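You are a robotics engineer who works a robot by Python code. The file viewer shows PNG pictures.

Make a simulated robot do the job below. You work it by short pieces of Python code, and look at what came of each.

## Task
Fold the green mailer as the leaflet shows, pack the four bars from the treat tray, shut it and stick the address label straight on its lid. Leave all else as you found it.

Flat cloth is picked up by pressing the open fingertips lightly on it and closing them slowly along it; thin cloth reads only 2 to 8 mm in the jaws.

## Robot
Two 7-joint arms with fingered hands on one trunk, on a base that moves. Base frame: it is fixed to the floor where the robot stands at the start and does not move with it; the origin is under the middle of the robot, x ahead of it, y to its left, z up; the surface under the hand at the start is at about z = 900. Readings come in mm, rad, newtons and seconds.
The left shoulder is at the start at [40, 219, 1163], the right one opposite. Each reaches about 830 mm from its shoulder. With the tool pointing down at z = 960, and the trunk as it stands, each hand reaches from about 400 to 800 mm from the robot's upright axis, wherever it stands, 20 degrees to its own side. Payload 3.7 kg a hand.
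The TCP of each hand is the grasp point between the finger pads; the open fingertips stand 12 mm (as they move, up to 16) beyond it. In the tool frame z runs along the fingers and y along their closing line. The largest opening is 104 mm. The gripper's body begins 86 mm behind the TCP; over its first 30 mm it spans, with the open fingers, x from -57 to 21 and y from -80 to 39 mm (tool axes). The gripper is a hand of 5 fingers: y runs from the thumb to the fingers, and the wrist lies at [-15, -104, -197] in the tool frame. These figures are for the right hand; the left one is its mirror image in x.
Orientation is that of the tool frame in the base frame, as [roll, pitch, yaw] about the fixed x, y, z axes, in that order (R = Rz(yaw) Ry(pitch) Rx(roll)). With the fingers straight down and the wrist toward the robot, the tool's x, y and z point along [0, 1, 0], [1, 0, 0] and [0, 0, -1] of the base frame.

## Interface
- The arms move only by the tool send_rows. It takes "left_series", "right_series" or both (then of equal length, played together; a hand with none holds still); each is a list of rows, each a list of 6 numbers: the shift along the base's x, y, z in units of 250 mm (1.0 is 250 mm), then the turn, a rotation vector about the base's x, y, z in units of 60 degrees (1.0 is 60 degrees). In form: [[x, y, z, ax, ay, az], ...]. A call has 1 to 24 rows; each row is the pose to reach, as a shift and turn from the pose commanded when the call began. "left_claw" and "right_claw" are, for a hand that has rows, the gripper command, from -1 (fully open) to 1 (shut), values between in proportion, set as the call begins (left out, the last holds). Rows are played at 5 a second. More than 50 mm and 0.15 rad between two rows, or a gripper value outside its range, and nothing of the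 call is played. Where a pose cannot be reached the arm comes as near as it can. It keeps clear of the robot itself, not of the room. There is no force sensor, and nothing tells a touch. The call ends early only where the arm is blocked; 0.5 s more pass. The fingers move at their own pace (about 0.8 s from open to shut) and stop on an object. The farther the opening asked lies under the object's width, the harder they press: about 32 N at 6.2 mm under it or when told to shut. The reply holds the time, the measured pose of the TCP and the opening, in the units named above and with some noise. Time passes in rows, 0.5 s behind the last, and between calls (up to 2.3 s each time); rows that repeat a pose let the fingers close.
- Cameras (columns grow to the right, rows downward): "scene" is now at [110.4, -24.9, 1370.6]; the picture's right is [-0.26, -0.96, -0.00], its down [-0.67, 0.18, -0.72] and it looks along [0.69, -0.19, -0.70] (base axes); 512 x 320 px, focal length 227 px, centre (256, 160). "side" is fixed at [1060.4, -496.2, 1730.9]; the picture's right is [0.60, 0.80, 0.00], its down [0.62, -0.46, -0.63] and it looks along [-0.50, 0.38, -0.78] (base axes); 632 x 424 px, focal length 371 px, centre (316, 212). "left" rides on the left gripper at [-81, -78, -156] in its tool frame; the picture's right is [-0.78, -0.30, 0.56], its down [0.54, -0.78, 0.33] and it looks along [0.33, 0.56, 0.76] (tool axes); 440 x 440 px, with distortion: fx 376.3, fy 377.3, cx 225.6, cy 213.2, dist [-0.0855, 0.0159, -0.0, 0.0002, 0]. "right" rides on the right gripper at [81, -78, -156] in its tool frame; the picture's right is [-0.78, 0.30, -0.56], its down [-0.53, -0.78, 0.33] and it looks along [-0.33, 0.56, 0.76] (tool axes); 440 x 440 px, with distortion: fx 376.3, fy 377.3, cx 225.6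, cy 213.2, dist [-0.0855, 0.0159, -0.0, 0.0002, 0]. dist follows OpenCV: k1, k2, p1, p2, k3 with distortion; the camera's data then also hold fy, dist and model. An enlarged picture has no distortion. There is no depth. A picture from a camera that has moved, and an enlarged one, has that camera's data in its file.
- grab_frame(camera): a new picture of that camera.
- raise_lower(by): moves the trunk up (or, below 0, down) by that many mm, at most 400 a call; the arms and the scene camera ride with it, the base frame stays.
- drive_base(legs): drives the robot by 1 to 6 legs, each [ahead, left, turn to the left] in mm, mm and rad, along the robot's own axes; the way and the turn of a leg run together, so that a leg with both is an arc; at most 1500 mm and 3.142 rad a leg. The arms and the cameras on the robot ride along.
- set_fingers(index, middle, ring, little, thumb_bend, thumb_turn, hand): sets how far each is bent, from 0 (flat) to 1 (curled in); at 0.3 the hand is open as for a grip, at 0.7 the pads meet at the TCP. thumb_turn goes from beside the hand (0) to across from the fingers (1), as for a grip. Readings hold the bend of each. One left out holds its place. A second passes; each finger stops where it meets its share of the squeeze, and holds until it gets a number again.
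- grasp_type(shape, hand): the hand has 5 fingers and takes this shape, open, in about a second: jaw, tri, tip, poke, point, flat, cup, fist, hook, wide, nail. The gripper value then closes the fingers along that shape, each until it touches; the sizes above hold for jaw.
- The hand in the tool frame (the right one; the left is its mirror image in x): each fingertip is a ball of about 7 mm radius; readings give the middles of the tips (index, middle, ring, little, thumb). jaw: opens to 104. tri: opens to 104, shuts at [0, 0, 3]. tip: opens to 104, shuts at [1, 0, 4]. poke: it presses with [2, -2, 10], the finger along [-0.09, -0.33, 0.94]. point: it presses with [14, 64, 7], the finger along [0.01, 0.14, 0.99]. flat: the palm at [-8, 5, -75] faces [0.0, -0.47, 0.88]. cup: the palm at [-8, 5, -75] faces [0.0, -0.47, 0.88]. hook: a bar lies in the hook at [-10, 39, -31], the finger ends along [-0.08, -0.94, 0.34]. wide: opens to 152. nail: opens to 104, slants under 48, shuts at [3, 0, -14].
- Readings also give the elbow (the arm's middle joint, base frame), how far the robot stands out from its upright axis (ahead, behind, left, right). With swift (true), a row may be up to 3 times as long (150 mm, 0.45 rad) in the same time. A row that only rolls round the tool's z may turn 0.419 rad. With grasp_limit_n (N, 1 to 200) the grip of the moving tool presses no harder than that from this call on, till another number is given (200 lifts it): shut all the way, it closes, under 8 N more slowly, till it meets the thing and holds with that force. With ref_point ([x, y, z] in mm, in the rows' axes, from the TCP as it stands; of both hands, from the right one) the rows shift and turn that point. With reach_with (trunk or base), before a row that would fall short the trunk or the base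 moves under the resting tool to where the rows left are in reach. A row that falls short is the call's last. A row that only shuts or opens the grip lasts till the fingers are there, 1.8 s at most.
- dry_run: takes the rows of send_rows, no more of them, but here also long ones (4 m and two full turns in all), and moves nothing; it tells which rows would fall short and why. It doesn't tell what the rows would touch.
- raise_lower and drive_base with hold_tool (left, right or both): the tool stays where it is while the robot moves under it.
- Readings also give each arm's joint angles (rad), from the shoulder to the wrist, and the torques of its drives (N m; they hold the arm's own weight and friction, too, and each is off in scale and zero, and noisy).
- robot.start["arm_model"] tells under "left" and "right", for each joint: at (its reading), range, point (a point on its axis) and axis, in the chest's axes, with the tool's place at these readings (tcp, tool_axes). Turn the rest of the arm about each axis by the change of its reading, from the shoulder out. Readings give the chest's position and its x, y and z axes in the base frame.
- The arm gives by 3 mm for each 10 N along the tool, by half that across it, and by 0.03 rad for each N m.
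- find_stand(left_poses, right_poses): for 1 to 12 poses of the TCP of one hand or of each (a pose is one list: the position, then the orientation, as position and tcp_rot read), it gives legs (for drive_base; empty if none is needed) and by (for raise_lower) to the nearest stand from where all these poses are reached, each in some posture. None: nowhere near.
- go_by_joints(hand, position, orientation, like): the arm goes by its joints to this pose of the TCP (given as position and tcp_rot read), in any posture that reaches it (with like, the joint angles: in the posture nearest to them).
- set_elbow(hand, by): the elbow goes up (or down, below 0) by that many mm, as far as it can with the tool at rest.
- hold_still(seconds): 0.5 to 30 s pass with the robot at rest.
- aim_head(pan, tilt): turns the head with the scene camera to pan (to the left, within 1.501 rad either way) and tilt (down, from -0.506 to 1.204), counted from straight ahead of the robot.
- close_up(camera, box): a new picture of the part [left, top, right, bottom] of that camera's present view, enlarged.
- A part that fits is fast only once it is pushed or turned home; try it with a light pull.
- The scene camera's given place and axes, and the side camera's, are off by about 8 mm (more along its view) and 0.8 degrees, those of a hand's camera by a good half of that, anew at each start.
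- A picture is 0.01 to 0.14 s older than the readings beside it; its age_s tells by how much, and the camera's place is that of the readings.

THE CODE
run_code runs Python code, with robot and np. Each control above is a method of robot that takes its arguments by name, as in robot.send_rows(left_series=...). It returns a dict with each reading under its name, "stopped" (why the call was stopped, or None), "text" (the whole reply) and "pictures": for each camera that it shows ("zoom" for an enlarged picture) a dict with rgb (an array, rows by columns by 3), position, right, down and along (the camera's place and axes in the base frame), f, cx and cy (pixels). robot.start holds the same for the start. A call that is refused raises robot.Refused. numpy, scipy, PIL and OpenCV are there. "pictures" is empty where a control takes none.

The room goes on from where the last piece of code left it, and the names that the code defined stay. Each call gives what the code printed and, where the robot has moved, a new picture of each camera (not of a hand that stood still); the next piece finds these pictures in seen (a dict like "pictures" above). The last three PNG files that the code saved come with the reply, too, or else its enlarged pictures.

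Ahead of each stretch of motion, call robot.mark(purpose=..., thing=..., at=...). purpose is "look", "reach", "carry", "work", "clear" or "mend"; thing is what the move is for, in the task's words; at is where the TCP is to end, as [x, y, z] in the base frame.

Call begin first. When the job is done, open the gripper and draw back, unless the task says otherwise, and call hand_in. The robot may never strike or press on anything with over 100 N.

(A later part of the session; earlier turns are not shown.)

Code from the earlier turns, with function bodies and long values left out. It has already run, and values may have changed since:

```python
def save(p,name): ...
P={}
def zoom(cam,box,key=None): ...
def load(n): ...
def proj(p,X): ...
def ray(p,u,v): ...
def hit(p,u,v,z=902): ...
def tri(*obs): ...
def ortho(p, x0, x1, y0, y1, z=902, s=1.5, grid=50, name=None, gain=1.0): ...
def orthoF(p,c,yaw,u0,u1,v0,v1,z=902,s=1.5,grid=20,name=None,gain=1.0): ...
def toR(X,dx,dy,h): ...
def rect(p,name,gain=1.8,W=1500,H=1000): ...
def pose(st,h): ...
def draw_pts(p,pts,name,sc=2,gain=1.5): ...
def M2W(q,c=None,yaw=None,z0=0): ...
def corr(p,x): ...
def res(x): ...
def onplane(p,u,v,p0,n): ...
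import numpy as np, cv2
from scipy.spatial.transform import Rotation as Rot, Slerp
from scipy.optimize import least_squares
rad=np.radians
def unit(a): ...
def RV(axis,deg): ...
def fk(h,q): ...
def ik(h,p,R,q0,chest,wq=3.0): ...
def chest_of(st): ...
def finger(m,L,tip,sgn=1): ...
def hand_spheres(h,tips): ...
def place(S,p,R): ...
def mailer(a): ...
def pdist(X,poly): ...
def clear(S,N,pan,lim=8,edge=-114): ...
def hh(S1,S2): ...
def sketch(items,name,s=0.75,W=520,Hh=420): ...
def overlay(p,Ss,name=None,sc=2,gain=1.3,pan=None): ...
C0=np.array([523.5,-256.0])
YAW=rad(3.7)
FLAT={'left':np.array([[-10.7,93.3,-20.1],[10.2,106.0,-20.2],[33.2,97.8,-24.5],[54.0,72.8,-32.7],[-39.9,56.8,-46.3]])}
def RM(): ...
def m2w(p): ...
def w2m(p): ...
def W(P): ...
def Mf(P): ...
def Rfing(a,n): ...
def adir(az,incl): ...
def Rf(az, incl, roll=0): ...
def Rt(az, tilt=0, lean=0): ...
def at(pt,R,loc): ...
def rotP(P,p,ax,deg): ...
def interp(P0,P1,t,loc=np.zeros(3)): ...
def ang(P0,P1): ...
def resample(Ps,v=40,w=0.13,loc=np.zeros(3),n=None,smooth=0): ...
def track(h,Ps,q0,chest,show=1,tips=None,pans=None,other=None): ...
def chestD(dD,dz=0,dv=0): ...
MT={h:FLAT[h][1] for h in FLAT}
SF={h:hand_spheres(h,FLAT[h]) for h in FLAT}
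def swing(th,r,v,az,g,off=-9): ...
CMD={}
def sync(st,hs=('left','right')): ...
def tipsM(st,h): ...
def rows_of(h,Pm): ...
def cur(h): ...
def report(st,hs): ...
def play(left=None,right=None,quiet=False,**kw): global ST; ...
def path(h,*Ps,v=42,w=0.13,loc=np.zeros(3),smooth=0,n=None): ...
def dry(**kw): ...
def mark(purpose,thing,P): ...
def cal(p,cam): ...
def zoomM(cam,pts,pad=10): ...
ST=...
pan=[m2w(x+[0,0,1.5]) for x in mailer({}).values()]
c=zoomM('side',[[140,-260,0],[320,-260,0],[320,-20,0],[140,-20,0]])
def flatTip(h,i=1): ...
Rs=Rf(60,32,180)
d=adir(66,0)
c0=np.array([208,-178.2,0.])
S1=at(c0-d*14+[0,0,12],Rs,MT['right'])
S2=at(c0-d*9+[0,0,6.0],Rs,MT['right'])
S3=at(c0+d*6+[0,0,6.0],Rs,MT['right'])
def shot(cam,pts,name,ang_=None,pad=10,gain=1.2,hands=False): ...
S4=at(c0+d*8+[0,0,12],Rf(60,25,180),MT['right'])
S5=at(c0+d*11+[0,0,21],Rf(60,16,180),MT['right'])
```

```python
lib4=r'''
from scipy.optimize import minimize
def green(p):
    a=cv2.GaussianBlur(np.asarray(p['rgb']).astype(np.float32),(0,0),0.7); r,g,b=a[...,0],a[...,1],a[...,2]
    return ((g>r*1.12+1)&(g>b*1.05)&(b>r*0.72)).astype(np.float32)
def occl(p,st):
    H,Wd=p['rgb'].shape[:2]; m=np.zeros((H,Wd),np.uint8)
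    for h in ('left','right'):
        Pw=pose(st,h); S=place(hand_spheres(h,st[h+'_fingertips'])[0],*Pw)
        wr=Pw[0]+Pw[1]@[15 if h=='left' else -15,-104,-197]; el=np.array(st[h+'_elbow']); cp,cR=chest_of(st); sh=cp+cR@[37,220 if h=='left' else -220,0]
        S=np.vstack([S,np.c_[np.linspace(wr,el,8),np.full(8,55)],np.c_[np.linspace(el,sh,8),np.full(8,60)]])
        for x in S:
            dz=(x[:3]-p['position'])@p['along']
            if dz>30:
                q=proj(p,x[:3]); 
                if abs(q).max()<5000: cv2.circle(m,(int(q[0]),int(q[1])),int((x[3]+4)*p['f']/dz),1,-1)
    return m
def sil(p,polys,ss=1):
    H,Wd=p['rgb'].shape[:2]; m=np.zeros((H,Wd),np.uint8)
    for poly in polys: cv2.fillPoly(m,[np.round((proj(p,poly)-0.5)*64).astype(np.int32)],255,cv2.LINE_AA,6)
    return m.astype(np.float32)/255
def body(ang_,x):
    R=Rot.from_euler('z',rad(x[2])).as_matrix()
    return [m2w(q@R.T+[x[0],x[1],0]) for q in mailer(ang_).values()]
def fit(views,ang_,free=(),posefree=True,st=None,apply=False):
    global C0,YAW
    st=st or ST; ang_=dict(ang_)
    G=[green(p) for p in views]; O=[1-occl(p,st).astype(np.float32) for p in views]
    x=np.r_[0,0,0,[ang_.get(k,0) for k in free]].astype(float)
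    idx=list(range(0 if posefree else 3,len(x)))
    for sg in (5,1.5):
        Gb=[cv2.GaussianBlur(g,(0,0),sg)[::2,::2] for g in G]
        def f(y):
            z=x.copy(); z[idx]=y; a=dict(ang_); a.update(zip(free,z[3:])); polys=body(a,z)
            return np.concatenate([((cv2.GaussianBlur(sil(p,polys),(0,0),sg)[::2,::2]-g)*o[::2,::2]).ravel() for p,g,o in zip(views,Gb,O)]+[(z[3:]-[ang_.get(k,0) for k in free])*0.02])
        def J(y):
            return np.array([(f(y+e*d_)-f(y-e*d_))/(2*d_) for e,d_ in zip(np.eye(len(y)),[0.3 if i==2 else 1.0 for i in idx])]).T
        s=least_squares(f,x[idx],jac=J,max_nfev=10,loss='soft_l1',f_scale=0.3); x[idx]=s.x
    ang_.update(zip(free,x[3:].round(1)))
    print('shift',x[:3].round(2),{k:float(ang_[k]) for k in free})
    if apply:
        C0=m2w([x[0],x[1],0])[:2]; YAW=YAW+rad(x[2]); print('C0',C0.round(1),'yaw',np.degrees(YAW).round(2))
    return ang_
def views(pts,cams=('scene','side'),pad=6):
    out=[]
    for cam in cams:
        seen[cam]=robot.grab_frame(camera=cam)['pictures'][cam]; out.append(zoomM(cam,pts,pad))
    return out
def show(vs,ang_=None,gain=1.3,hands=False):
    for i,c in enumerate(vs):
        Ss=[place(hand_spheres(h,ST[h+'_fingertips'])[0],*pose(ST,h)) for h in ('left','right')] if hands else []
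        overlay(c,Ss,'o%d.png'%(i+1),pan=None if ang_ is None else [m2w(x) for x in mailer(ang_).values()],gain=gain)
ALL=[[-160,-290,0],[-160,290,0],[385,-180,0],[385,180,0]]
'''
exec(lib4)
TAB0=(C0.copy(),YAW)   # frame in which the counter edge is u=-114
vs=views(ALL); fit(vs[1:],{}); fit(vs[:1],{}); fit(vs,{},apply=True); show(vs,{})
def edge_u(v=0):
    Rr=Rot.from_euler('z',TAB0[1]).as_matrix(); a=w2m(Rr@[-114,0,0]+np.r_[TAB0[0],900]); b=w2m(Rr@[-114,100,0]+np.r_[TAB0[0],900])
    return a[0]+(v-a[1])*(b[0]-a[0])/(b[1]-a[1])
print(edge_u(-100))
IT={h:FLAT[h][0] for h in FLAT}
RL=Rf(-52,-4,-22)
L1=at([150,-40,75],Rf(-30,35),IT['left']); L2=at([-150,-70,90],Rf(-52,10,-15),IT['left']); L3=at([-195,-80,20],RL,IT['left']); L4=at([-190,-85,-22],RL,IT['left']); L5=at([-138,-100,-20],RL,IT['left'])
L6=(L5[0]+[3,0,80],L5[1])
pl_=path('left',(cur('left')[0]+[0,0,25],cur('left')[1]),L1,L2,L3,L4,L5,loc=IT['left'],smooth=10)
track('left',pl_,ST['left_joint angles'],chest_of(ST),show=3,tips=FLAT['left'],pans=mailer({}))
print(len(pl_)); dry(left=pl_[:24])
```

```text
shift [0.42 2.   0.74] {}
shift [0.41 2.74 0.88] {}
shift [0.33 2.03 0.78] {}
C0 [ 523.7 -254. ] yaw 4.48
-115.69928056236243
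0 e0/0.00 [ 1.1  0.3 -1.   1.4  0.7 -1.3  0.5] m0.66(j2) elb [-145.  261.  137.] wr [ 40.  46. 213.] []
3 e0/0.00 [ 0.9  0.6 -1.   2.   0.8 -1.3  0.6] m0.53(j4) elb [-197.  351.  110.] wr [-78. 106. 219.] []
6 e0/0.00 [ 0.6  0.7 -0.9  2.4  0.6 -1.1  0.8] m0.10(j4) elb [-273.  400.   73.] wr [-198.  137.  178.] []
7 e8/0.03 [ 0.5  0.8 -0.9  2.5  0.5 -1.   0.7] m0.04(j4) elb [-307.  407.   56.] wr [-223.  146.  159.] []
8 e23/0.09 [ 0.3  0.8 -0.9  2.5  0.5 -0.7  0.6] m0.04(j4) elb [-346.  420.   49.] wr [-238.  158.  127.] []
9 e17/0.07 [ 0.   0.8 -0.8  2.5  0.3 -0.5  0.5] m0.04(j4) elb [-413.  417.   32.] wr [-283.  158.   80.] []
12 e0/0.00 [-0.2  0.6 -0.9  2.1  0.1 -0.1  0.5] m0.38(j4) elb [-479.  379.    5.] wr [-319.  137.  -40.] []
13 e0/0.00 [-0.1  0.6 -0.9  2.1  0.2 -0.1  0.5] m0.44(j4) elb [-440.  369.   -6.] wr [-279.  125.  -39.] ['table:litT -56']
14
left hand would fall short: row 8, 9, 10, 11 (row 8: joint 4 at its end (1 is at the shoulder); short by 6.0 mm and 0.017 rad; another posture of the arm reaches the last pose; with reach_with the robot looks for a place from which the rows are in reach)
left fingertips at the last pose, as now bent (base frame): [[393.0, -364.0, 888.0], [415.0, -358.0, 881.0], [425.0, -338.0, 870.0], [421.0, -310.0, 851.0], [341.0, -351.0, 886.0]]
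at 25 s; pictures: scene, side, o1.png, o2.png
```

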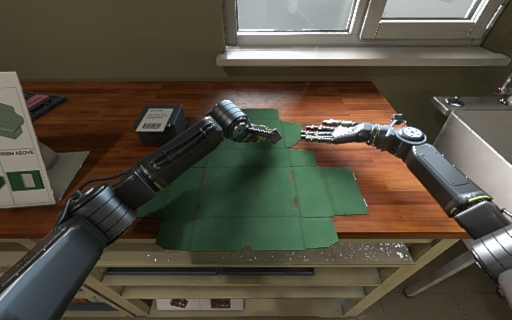

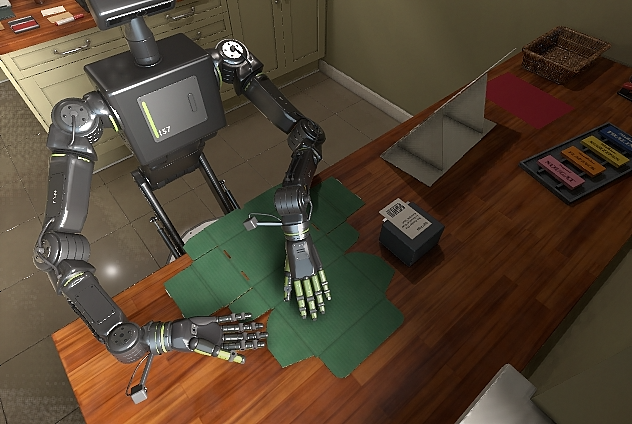

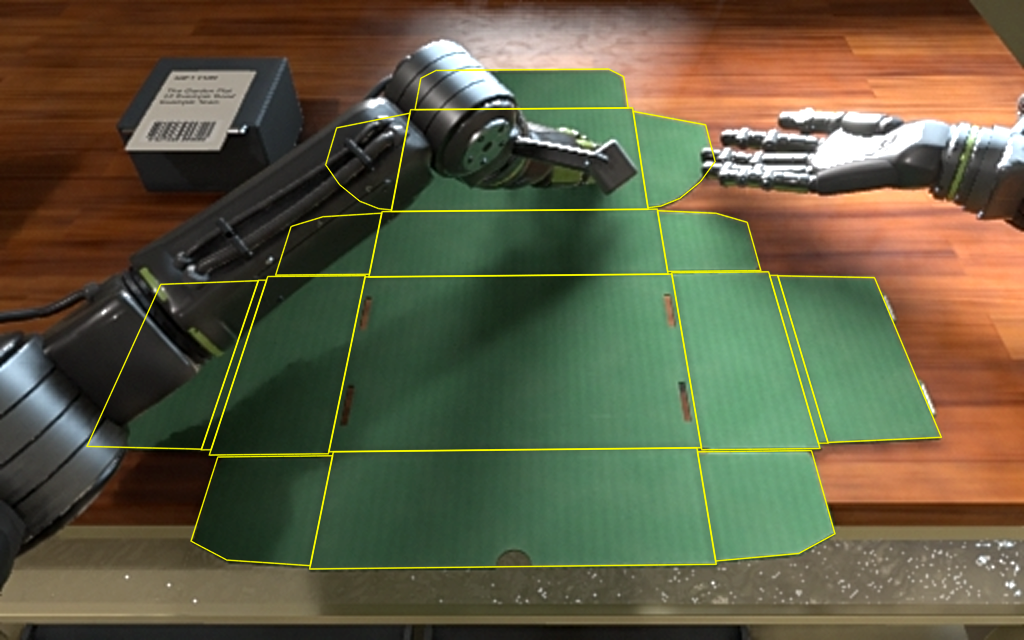

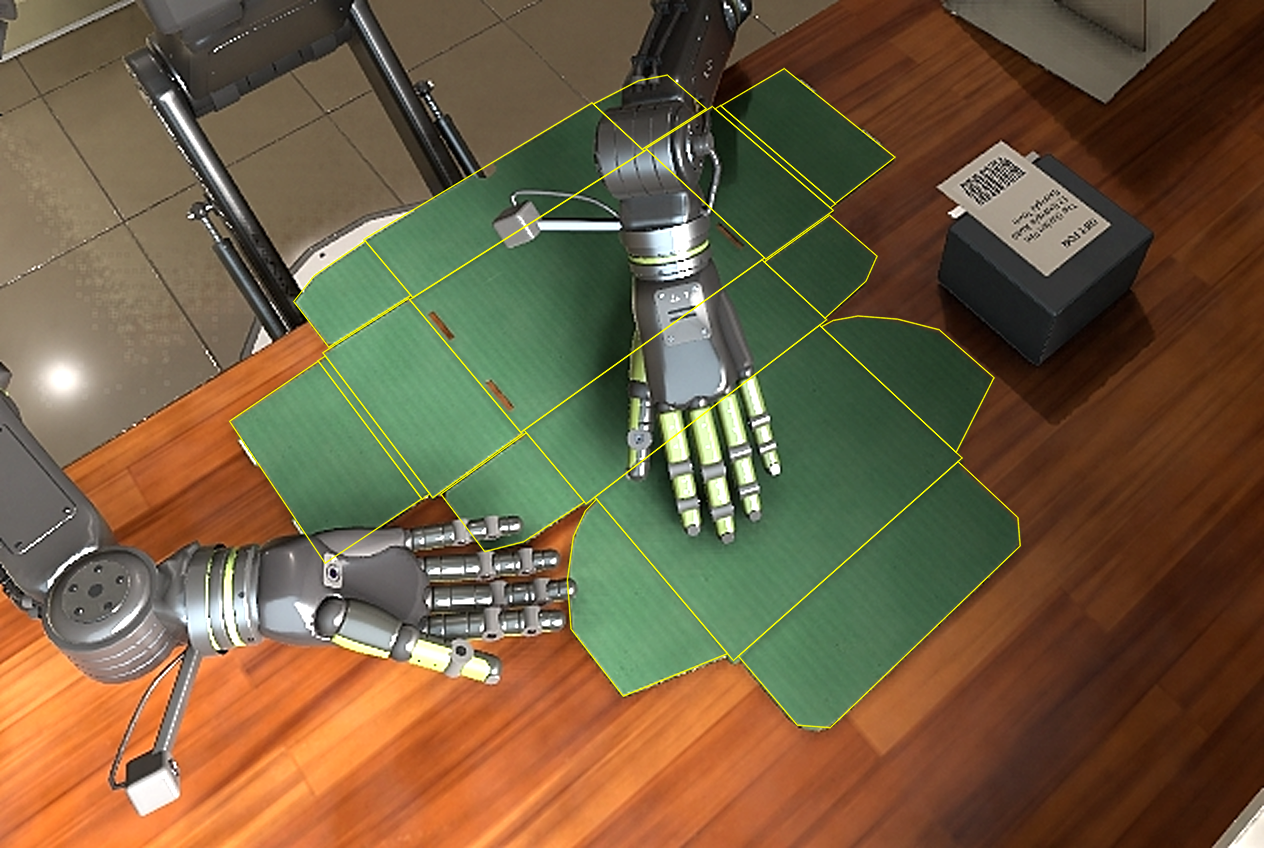

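```python
RL=Rf(-45,-10,-20)
S,N=SF['left']; Sx=place(S,*at([0,0,0],RL,MT['left']))
print(FLAT['left']@RL.T-MT['left']@RL.T, (Sx[:,0]+Sx[:,3]).max(), N[(Sx[:,0]+Sx[:,3]).argmax()])
L1=at([170,-50,50],Rf(-30,33),MT['left']); L2=at([-60,-100,40],Rf(-42,15,-8),MT['left']); L3=at([-160,-115,32],Rf(-45,0,-18),MT['left']); L3b=at([-182,-115,12],RL,MT['left']); L4=at([-180,-110,-20],RL,MT['left']); L5=at([-135,-108,-19],RL,MT['left'])
L6=(L5[0]+[6,0,80],L5[1])
pl_=path('left',(cur('left')[0]+[0,0,22],cur('left')[1]),L1,L2,L3,loc=MT['left'],smooth=10)+resample([L3,L3b,L4,L5],v=18,loc=MT['left'],smooth=4)
q=track('left',pl_,ST['left_joint angles'],chest_of(ST),show=2,tips=FLAT['left'],pans=mailer({}))
track('left',resample([L5,L6]),q,chest_of(ST))
print(len(pl_)); dry(left=pl_+resample([L5,L6]))
Rw=Rf(56,16,180)
R2=at([262,-118,10],Rw,MT['right']); R1=(R2[0]-adir(62,0)*95,Rw)
track('right',path('right',(cur('right')[0]-adir(62,0)*30+[0,0,3],cur('right')[1]),R1,R2),ST['right_joint angles'],chest_of(ST),tips=FLAT['right'],pans=mailer({}))
sketch([(mailer({}),[(place(SF['right'][0],*X),(200,0,0)),(place(SF['left'][0],*L5),(0,0,200))]) for X in (R1,R2)],'o1.png',s=0.55)
```

```text
[[-22.55805537  -9.18022004  -2.22883328]
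 [  0.          -0.           0.        ]
 [  9.69854268  19.93101877 -11.10957968]
 [  6.13125935  46.46079249 -31.31664765]
 [-74.79802687   2.7159987   -3.12066128]] 16.69854268175294 ringT
0 e0/0.00 [ 1.1  0.3 -1.   1.4  0.7 -1.3  0.5] m0.68(j2) elb [-150.  266.  128.] wr [ 29.  46. 203.] []
2 e0/0.00 [ 0.9  0.5 -1.   1.9  0.6 -1.2  0.6] m0.64(j4) elb [-189.  321.   95.] wr [-65.  72. 188.] []
4 e0/0.00 [ 0.7  0.5 -1.   2.2  0.4 -1.2  0.8] m0.35(j4) elb [-233.  343.   60.] wr [-150.   78.  156.] []
6 e0/0.00 [ 0.5  0.6 -1.1  2.4  0.1 -1.1  0.8] m0.15(j4) elb [-286.  353.   24.] wr [-233.   81.  122.] []
8 e0/0.00 [ 0.1  0.6 -1.2  2.4 -0.3 -0.8  1. ] m0.11(j4) elb [-381.  361.   -6.] wr [-312.   85.   65.] ['F:litT 7']
10 e0/0.00 [-0.2  0.5 -1.   2.3 -0.8 -0.4  1.2] m0.24(j4) elb [-483.  349.  -13.] wr [-360.   83.    2.] ['F:litT 1']
12 e0/0.00 [-0.5  0.4 -0.8  2.1 -0.9  0.   1.1] m0.41(j4) elb [-562.  300.   -9.] wr [-369.   82.  -48.] []
14 e0/0.00 [-0.5  0.3 -0.7  2.  -0.9  0.1  1.1] m0.49(j4) elb [-555.  292.  -14.] wr [-354.   86.  -68.] []
16 e0/0.00 [-0.4  0.4 -0.7  2.  -0.8  0.   1.2] m0.52(j4) elb [-519.  301.  -25.] wr [-323.   87.  -67.] ['table:ringT 4']
0 e0/0.00 [-0.3  0.4 -0.8  2.1 -0.8 -0.1  1.2] m0.42(j4) elb [-498.  320.  -23.] wr [-321.   87.  -40.] 
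1 e0/0.00 [-0.2  0.5 -0.9  2.2 -0.7 -0.2  1.2] m0.34(j4) elb [-476.  335.  -21.] wr [-319.   87.  -14.] 
2 e0/0.00 [-0.1  0.5 -1.   2.3 -0.6 -0.3  1.2] m0.25(j4) elb [-453.  345.  -19.] wr [-317.   87.   13.] 
17
every row is in reach
left fingertips at the last pose, as now bent (base frame): [[380.0, -382.0, 966.0], [402.0, -373.0, 961.0], [410.0, -353.0, 950.0], [404.0, -326.0, 930.0], [327.0, -376.0, 958.0]]
0 e0/0.00 [ 0.9  0.7 -0.7  1.   2.4 -1.   1.6] m0.45(j5) elb [-235. -427.  105.] wr [  59. -423.   94.] []
1 e0/0.00 [ 0.9  0.6 -0.6  0.9  2.3 -0.9  1.6] m0.53(j5) elb [-218. -401.   99.] wr [  75. -401.   84.] ['fR:midT 0', 'table:midT 3']
2 e0/0.00 [ 0.9  0.5 -0.6  0.8  2.3 -0.9  1.6] m0.61(j5) elb [-201. -375.   98.] wr [  92. -368.   84.] ['fR:midT 0', 'table:midT 3']
3 e0/0.00 [ 1.   0.4 -0.6  0.7  2.2 -0.9  1.6] m0.66(j5) elb [-183. -345.  103.] wr [ 110. -335.   84.] ['lid:midT 2', 'fR:midT 0', 'table:midT 3']
at 25 s; pictures: scene, side, o1.png
```

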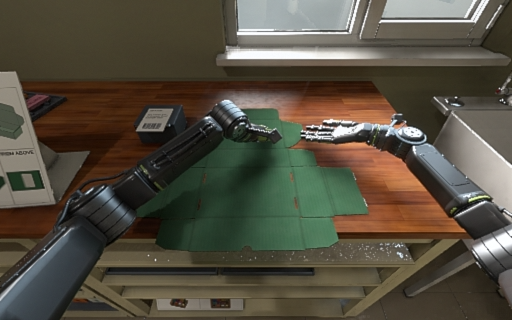

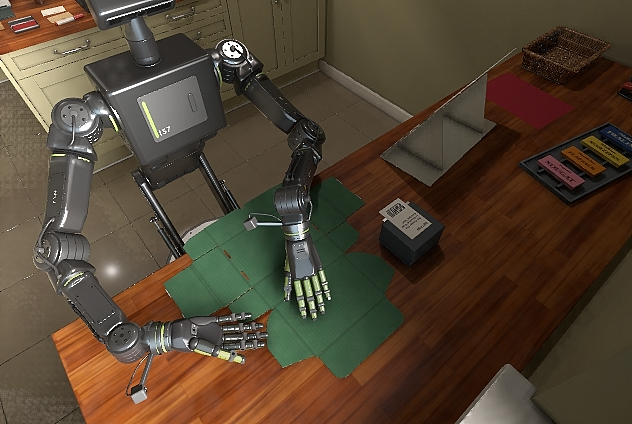

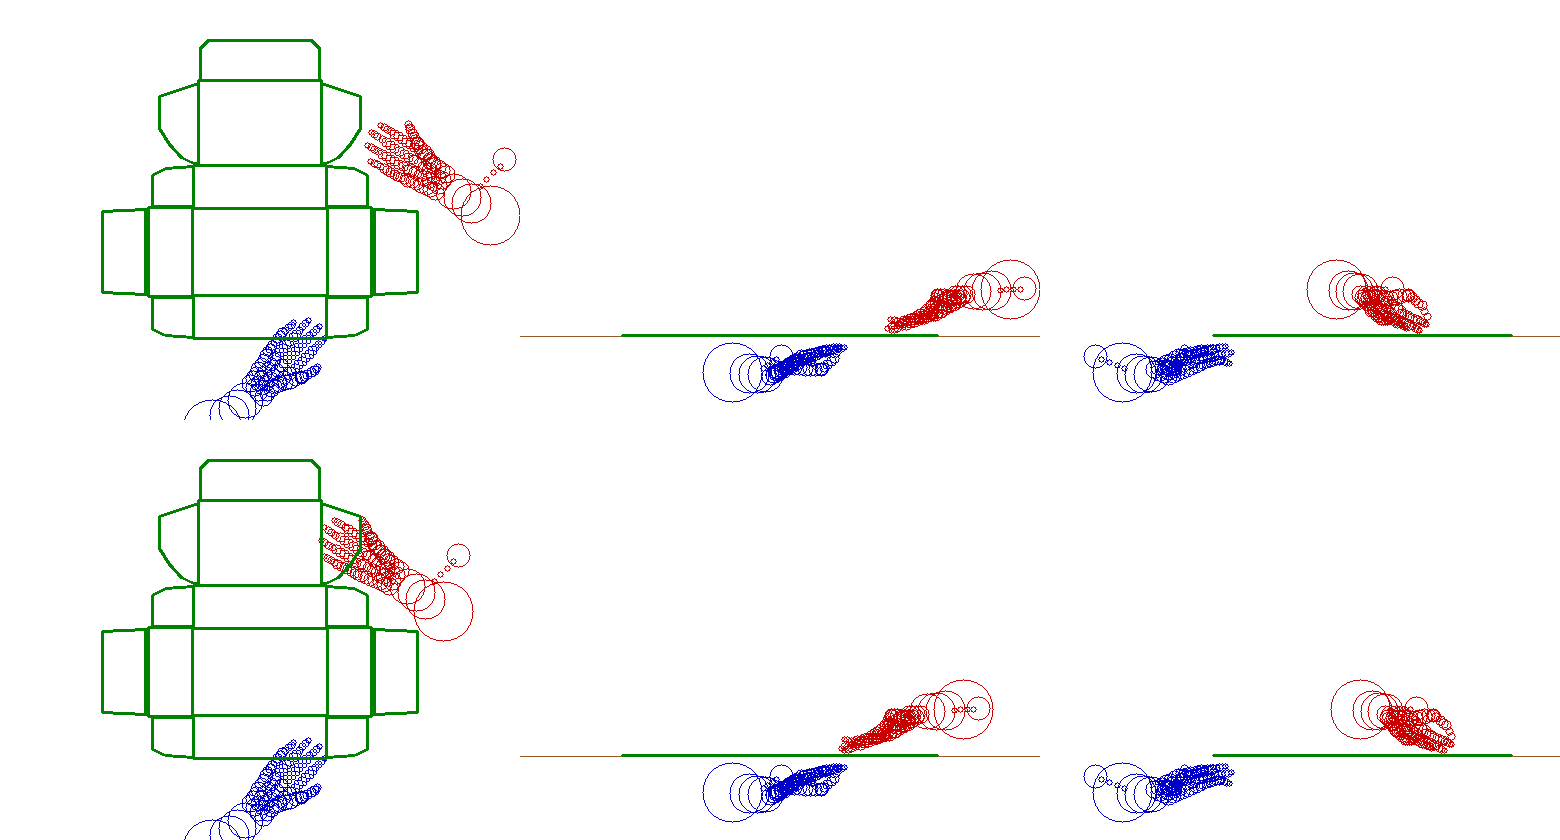

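```python
L2=at([-60,-100,48],Rf(-42,15,-5),MT['left']); L3=at([-168,-115,45],Rf(-45,0,-14),MT['left']); L3b=at([-186,-115,14],RL,MT['left']); L4=at([-184,-110,-20],RL,MT['left']); L5=at([-138,-108,-16],RL,MT['left'])
L6=(L5[0]+[8,2,80],L5[1])
pl_=path('left',(cur('left')[0]+[0,0,22],cur('left')[1]),L1,L2,L3,loc=MT['left'],smooth=10)+resample([L3,L3b,L4,L5],v=20,loc=MT['left'],smooth=4)
R1=at([226,-206,11],Rw,MT['right'])
pr_=path('right',(cur('right')[0]-adir(80,0)*35+[0,0,2],cur('right')[1]),R1,v=15,smooth=5)
mark('mend','mailer front corner, get under the overhang',L5)
ok=play(left=pl_,right=pr_)
if ok:
    mark('work','mailer, tilt it so the lid flap lifts',L6)
    play(left=path('left',L6,v=14))
vs=views(ALL+[[-160,-290,120],[80,-290,120]]); show(vs)
```

```text
left tcp [-204.3  -98.4 -102.3] dev [-0.8 -2.1 -0.7] rot [-0.2 -0.1 -0.1] w 0.1 q [-0.43  0.29 -0.67  2.01 -1.36  0.14  1.65] elb [-542.  281.  -24.]
   tips [[-162.1, -117.2, -10.6], [-139.0, -110.0, -15.8], [-130.1, -90.9, -27.3], [-132.3, -63.7, -46.4], [-213.8, -107.0, -19.9]] bend [0.0, 0.0, 0.0, 0.02, 0.32, 0.0]
right tcp [ 207.6 -247.3  109.5] dev [-2.8  0.  -0.5] rot [ 0.1  0.  -0. ] w 0.0 q [ 0.89  0.62 -0.69  0.89  2.42 -0.95  1.57] elb [-221. -413.  108.]
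   tips [[237.9, -223.8, 20.4], [223.0, -205.0, 10.7], [199.7, -199.5, 15.4], [170.2, -205.0, 30.1], [236.8, -274.4, 35.9]] bend [0.01, 0.01, 0.0, 0.02, 0.32, 0.0]
left tcp [-197.3  -95.7  -21. ] dev [-1.8 -1.4  0.6] rot [-0.2  0.   0.1] w 0.1 q [ 0.02  0.61 -1.15  2.28 -0.9  -0.44  1.48] elb [-415.  367.   -5.]
   tips [[-154.7, -114.5, 70.6], [-130.6, -107.7, 63.7], [-122.8, -88.2, 53.8], [-125.2, -61.0, 34.7], [-206.5, -104.5, 61.5]] bend [0.0, 0.0, 0.0, 0.02, 0.32, 0.0]
at 31 s; pictures: scene, right, left, side, o1.png, o2.png
```

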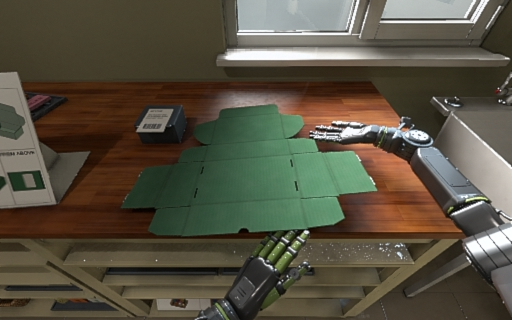

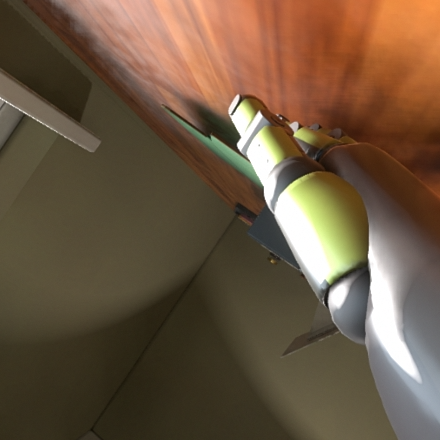

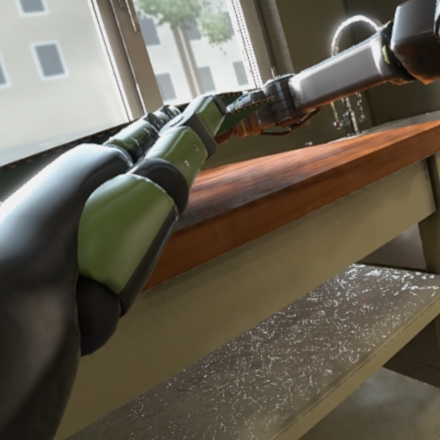

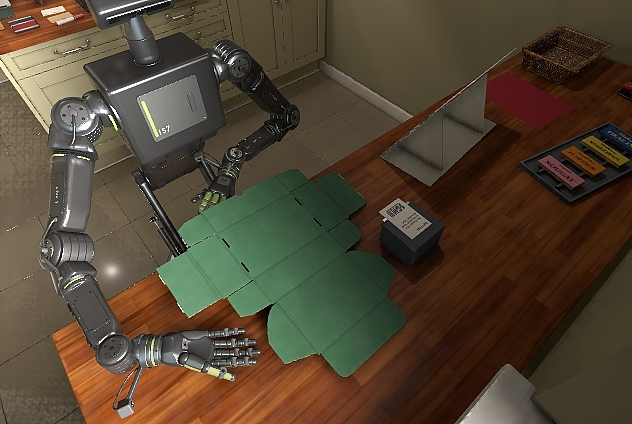

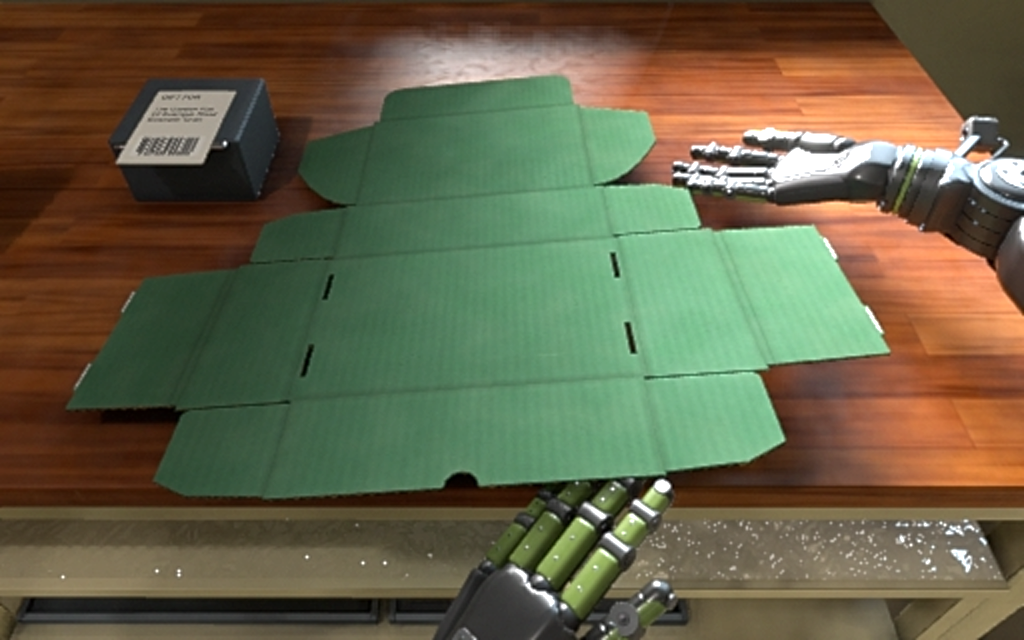

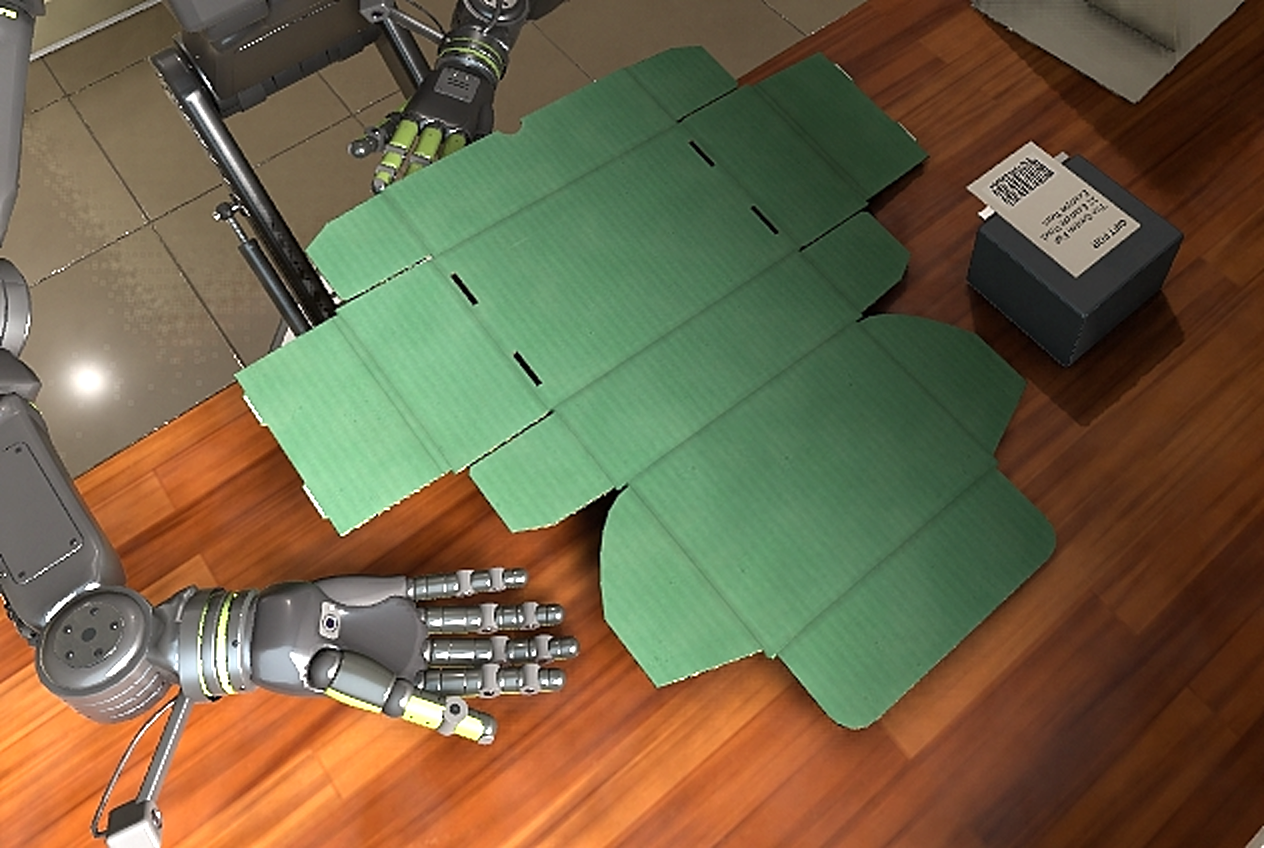

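```python
def T2(vs,pairs):
    out={}
    for n,a,b in pairs:
        X,e=tri((vs[0],a[0]/2,a[1]/2),(vs[1],b[0]/2,b[1]/2)); out[n]=w2m(X); print(n,w2m(X).round(1),e)
    return out
T2(vs,[('flap far',(648,112),(657,686)),('flap near',(655,145),(605,618)),('flap root',(598,185),(626,486)),('ear corner',(694,197),(514,531)),('inner RF',(889,352),(235,376)),('inner RB',(813,225),(341,536)),('base RF',(645,378),(432,256)),('base LF',(290,402),(680,122)),('front R',(664,474),(385,190)),('notch',(461,473),(510,133)),('lid RF',(578,106),(774,657)),('inner LB',(146,277),(928,157))]);
```

```text
flap far [ 287.4 -178.8   33.5] [0.4, 0.4]
flap near [ 230.7 -177.6   32.2] [0.0, 0.0]
flap root [ 166.1 -112.6   34.6] [0.9, 0.9]
ear corner [ 143.3 -193.9   39. ] [4.0, 4.0]
inner RF [ -63.9 -280.    76.9] [0.3, 0.3]
inner RB [  81.8 -280.9   58.9] [0.1, 0.1]
base RF [ -73.2 -116.7   63.4] [0.4, 0.4]
base LF [-73.5 126.8  40.2] [1.0, 1.0]
front R [-148.  -114.1   72.3] [1.7, 1.7]
notch [-141.4    2.7   62.1] [2.1, 2.1]
lid RF [ 319.3 -108.5   20.8] [0.6, 0.6]
inner LB [ 78.3 286.4   7. ] [1.0, 1.0]
at 31 s; pictures: none, as the robot has not moved
```

```python
sync(ST,['right'])
L7=(L6[0]+[10,2,30],L6[1])
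R2=at([266,-113,10.5],Rw,MT['right'])
mark('work','mailer lid, slide the right fingers under it',R2)
pl_=path('left',L7,n=3); pr_=path('right',R2,n=7)
play(left=pl_,right=pr_)
vs=views(ALL+[[-160,-290,120],[80,-290,120]]); show(vs)
```

```text
left tcp [-188.1  -93.5    9. ] dev [-2.6 -1.2  0.6] rot [-0.2 -0.1 -0.1] w 0.1 q [ 0.14  0.63 -1.19  2.36 -0.74 -0.54  1.4 ] elb [-385.  374.   -2.]
   tips [[-145.8, -112.2, 100.7], [-121.7, -104.5, 94.3], [-113.8, -86.0, 83.9], [-115.6, -57.3, 64.2], [-197.5, -102.1, 91.5]] bend [0.0, 0.0, 0.0, 0.01, 0.32, 0.0]
right tcp [ 254.  -153.8  110. ] dev [3.6 0.6 0.5] rot [-0.  -0.   0.1] w 0.0 q [ 1.    0.38 -0.72  0.72  2.33 -0.87  1.55] elb [-179. -347.  115.]
   tips [[284.3, -130.3, 20.9], [269.4, -111.6, 11.2], [246.0, -106.2, 15.8], [216.5, -111.7, 30.5], [283.3, -180.9, 36.5]] bend [0.01, 0.01, 0.0, 0.02, 0.32, 0.0]
at 33 s; pictures: scene, right, left, side, o1.png, o2.png
```

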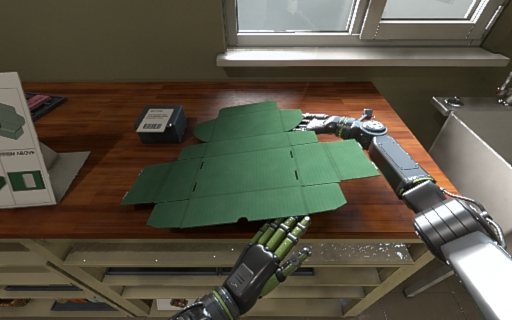

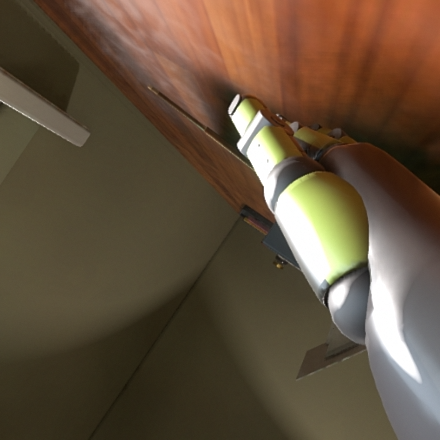

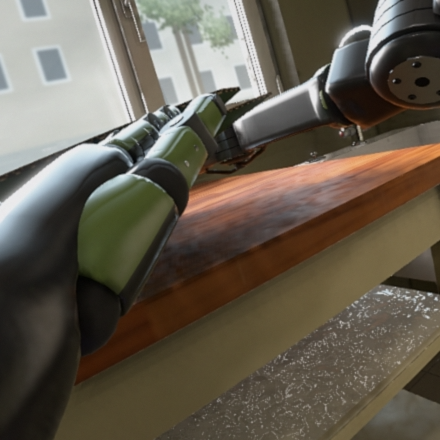

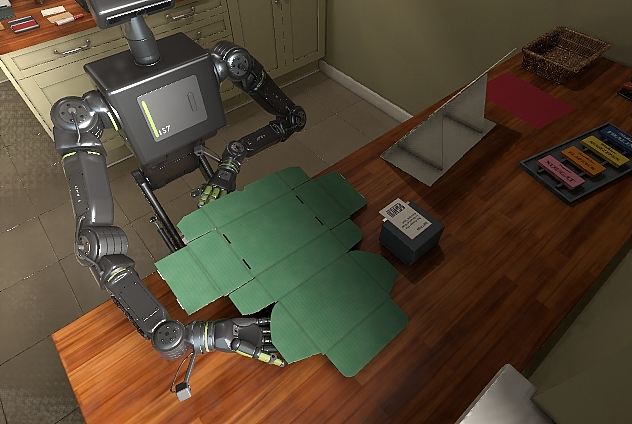

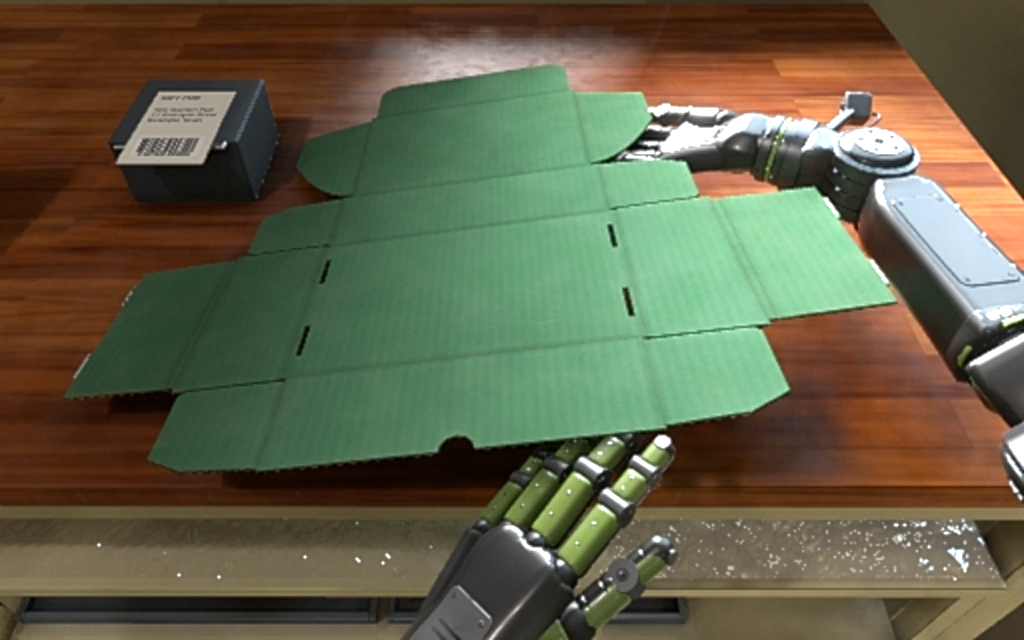

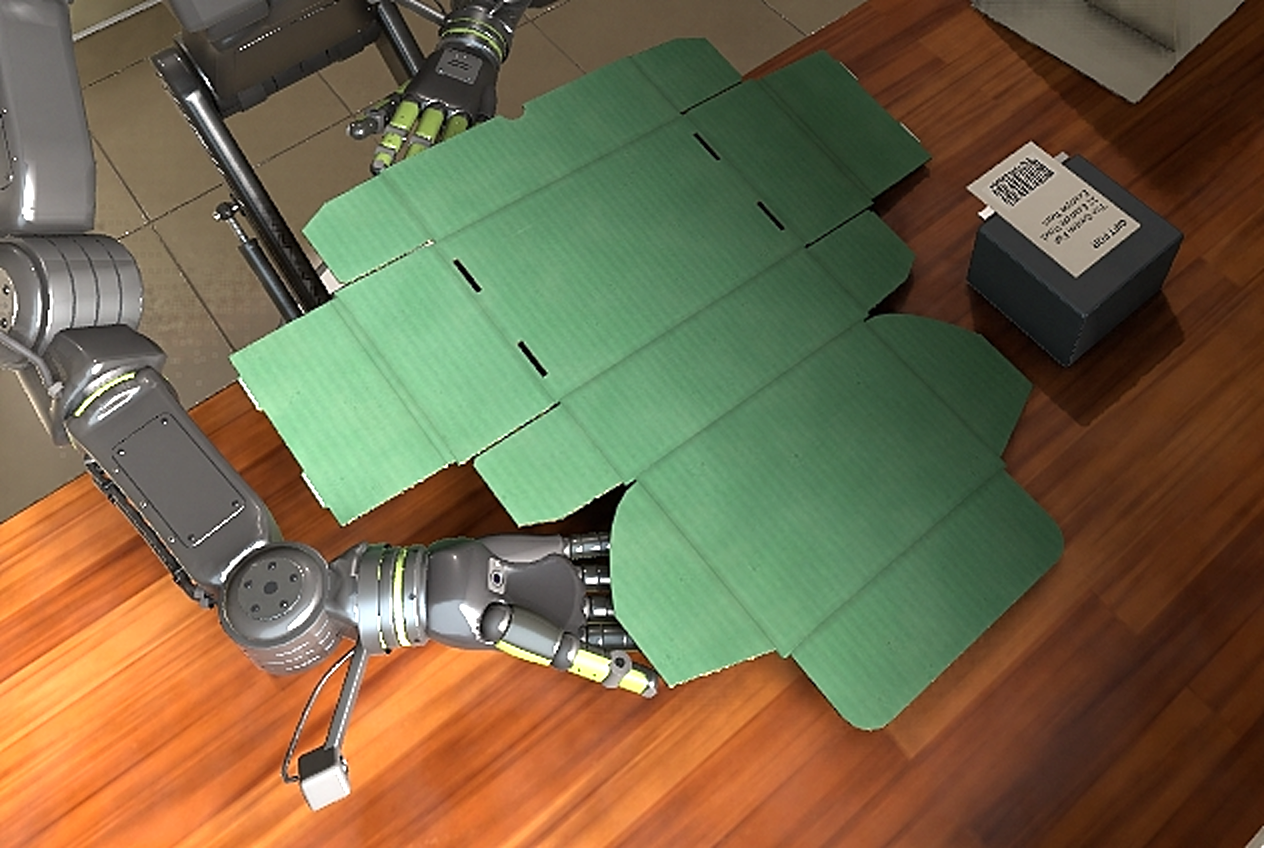

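```python
CMD['right']=W((cur('right')[0]+[2.8,0,0.5],cur('right')[1]))
La=at([-136,-108,25],RL,MT['left']); Lb=at([-142,-108,-28],RL,MT['left']); Lc=at([-186,-112,-28],RL,MT['left']); Ld=at([-186,-115,20],RL,MT['left'])
Le=at([-160,-112,52],Rf(-45,2,-14),MT['left']); Lf=at([-50,-85,62],Rf(-38,20,-12),MT['left'])
Rh=Rf(-25,38,-13)
Lg=at([48,-50,48],Rh,MT['left'])
pl_=path('left',La,Lb,v=20,loc=MT['left'])+resample([Lb,Lc,Ld,Le,Lf,Lg],v=36,loc=MT['left'],smooth=8)
mark('reach','mailer base, to hold it down',Lg)
dry(left=pl_)
play(left=pl_)
vs=views(ALL+[[-160,-290,120],[80,-290,120]]); show(vs)
```

```text
every row is in reach
left fingertips at the last pose, as now bent (base frame): [[561.0, -320.0, 958.0], [573.0, -301.0, 946.0], [571.0, -278.0, 948.0], [552.0, -249.0, 953.0], [516.0, -335.0, 983.0]]
left tcp [-223.6  -78.9  -21.6] dev [-166.5  -46.3  -49.7] rot [-20.5 -27.6 -18.2] w 0.1 q [ 0.1   0.61 -1.26  2.48 -0.5  -0.84  1.03] elb [-393.  367.   -6.]
   tips [[-172.0, -117.8, 58.2], [-148.8, -107.9, 51.5], [-142.1, -87.3, 45.2], [-146.1, -54.7, 33.4], [-224.5, -107.4, 56.8]] bend [0.0, 0.01, 0.0, 0.01, 0.32, 0.0]
at 37 s; pictures: scene, left, side, o1.png, o2.png
```

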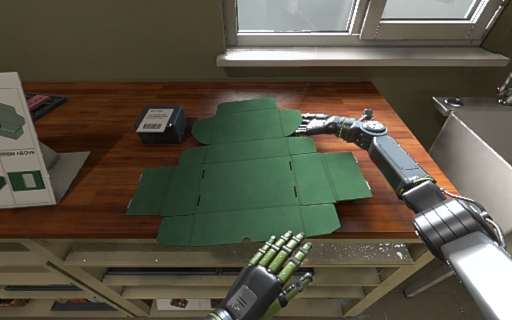

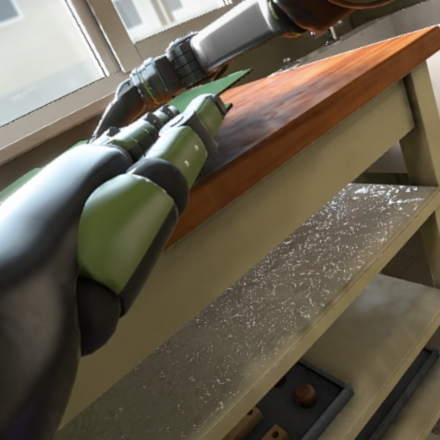

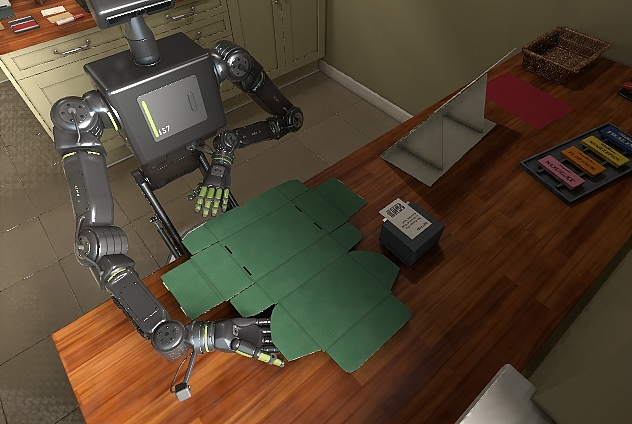

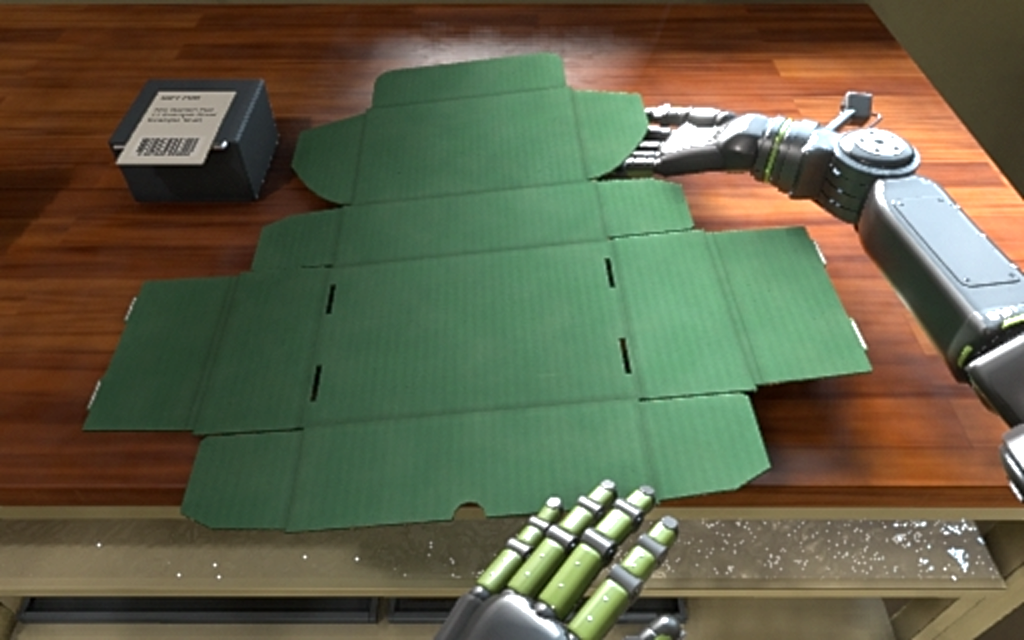

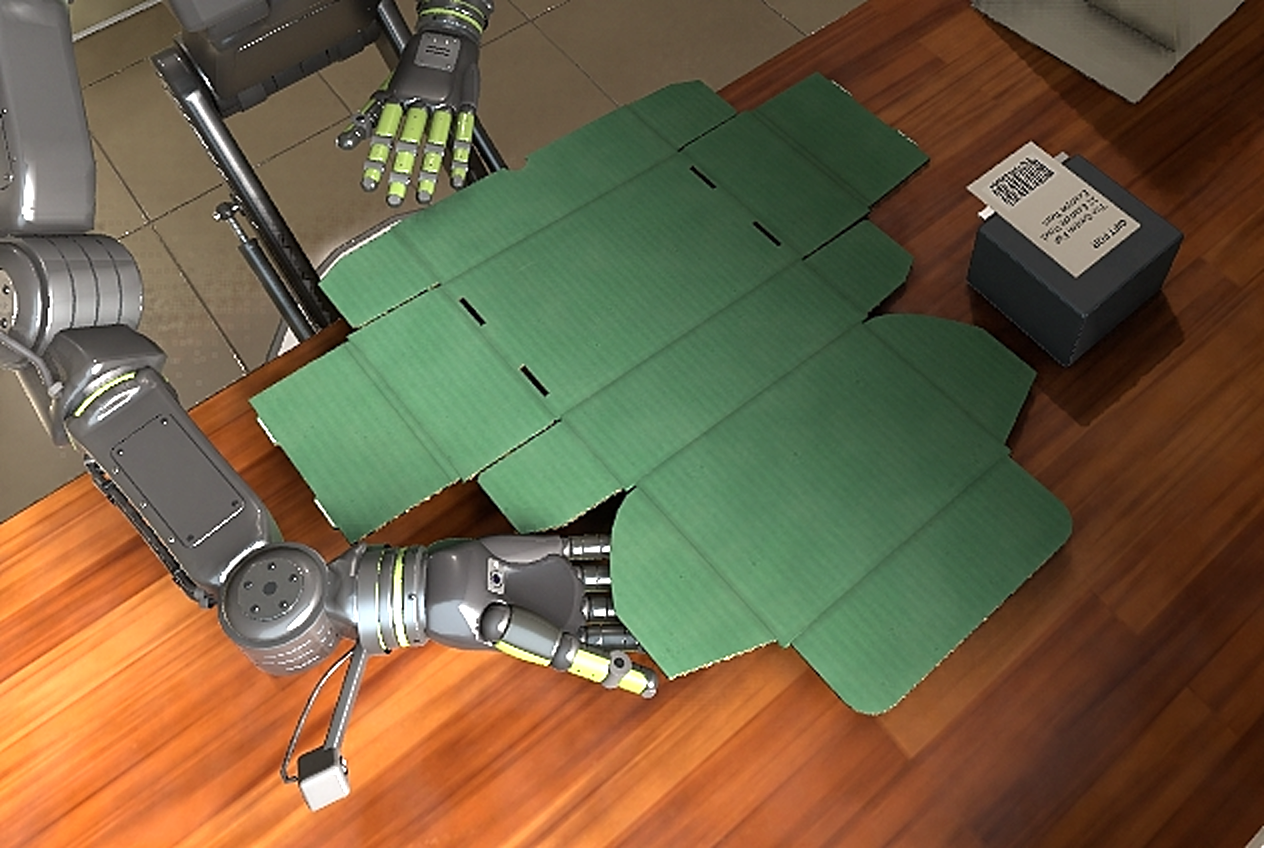

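```python
print(ST['text'][:500]); print([k for k in ST if k not in robot.start]); print(ST['text'][-500:])
for i,Px in enumerate(pl_): print(i,Px[0].round(1))
r=robot.dry_run(left_series=[[0,0,0,0,0,0]]); print(r['text'], r.keys())
print(m2w(tipsM(ST,'left')).round(1))
```

```text
time_s: 37.1
left_position: [306.9, -350.1, 878.4]
left_tcp_rot: [2.516, 0.248, 0.894]
left_grip_width: 0.1
left_shape: flat
left_bend: [0.0, 0.01, 0.0, 0.01, 0.32, 0.0]
left_fingertips: [[-12.7, 98.4, -26.5], [11.3, 106.2, -19.9], [31.9, 97.9, -24.3], [55.1, 73.7, -33.9], [-39.9, 56.8, -46.3]]
left_joint angles: [0.101, 0.614, -1.257, 2.477, -0.499, -0.841, 1.035]
left_joint torques: [3.12, 1.91, 1.53, 3.15, -0.82, 0.56, 0.16]
left_elbow: [103.1, 81.2, 894.3]
left hand out of reach, approached 
['left hand out of reach, approached as far as the arm can', "left joints allow a turn about the tool's z of"]
.002, 0.38, -0.717, 0.716, 2.332, -0.869, 1.546]
right_joint torques: [16.51, 2.21, 4.12, 4.48, 0.99, 0.0, 0.04]
right_elbow: [372.6, -613.6, 1015.2]
left joints allow a turn about the tool's z of: [2.967, 0.0]
trunk travel left (down, up): [-400.0, 71.0]
robot x, y, heading: [51.3, -308.7, 0.065]
stands out: [770.0, 344.0, 456.0, 398.0]
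chest position: [55.9, -309.0, 1162.5]
chest axes: [[0.9979, 0.0654, -0.0016], [-0.0654, 0.9979, 0.0003], [0.0016, -0.0002, 1.0]]
head pan, tilt: [0.002, 0.778]
0 [-189.5  -93.3   -8.8]
1 [-193.5  -94.3  -26.1]
2 [-197.5  -95.3  -43.4]
3 [-201.5  -96.3  -60.6]
4 [-203.5  -96.3  -78.3]
5 [-205.5  -96.3  -95.9]
6 [-207.5  -96.3 -113.6]
7 [-240.1  -99.3 -113.4]
8 [-251.5 -101.9  -88.1]
9 [-247.5  -99.   -57.5]
10 [-237.5  -88.6  -36.5]
11 [-218.3  -77.5  -19.1]
12 [-189.3  -66.7   -8.4]
13 [-160.1  -56.8    2.7]
14 [-131.8  -48.1   12.4]
15 [-108.   -42.2   17.5]
16 [-83.1 -37.   22.8]
17 [-57.1 -32.6  28.1]
every row is in reach
left fingertips at the last pose, as now bent (base frame): [[363.0, -386.0, 958.0], [385.0, -375.0, 952.0], [391.0, -354.0, 946.0], [384.0, -322.0, 934.0], [310.0, -380.0, 958.0]] dict_keys(['stopped', 'text', 'every row is in reach', 'left fingertips at the last pose, as now bent (base frame)', 'pictures'])
[[ 361.4 -384.8  958.2]
 [ 383.8 -373.2  951.5]
 [ 388.9 -352.   945.2]
 [ 382.3 -319.9  933.4]
 [ 308.3 -378.6  956.8]]
at 37 s; pictures: scene, side
```

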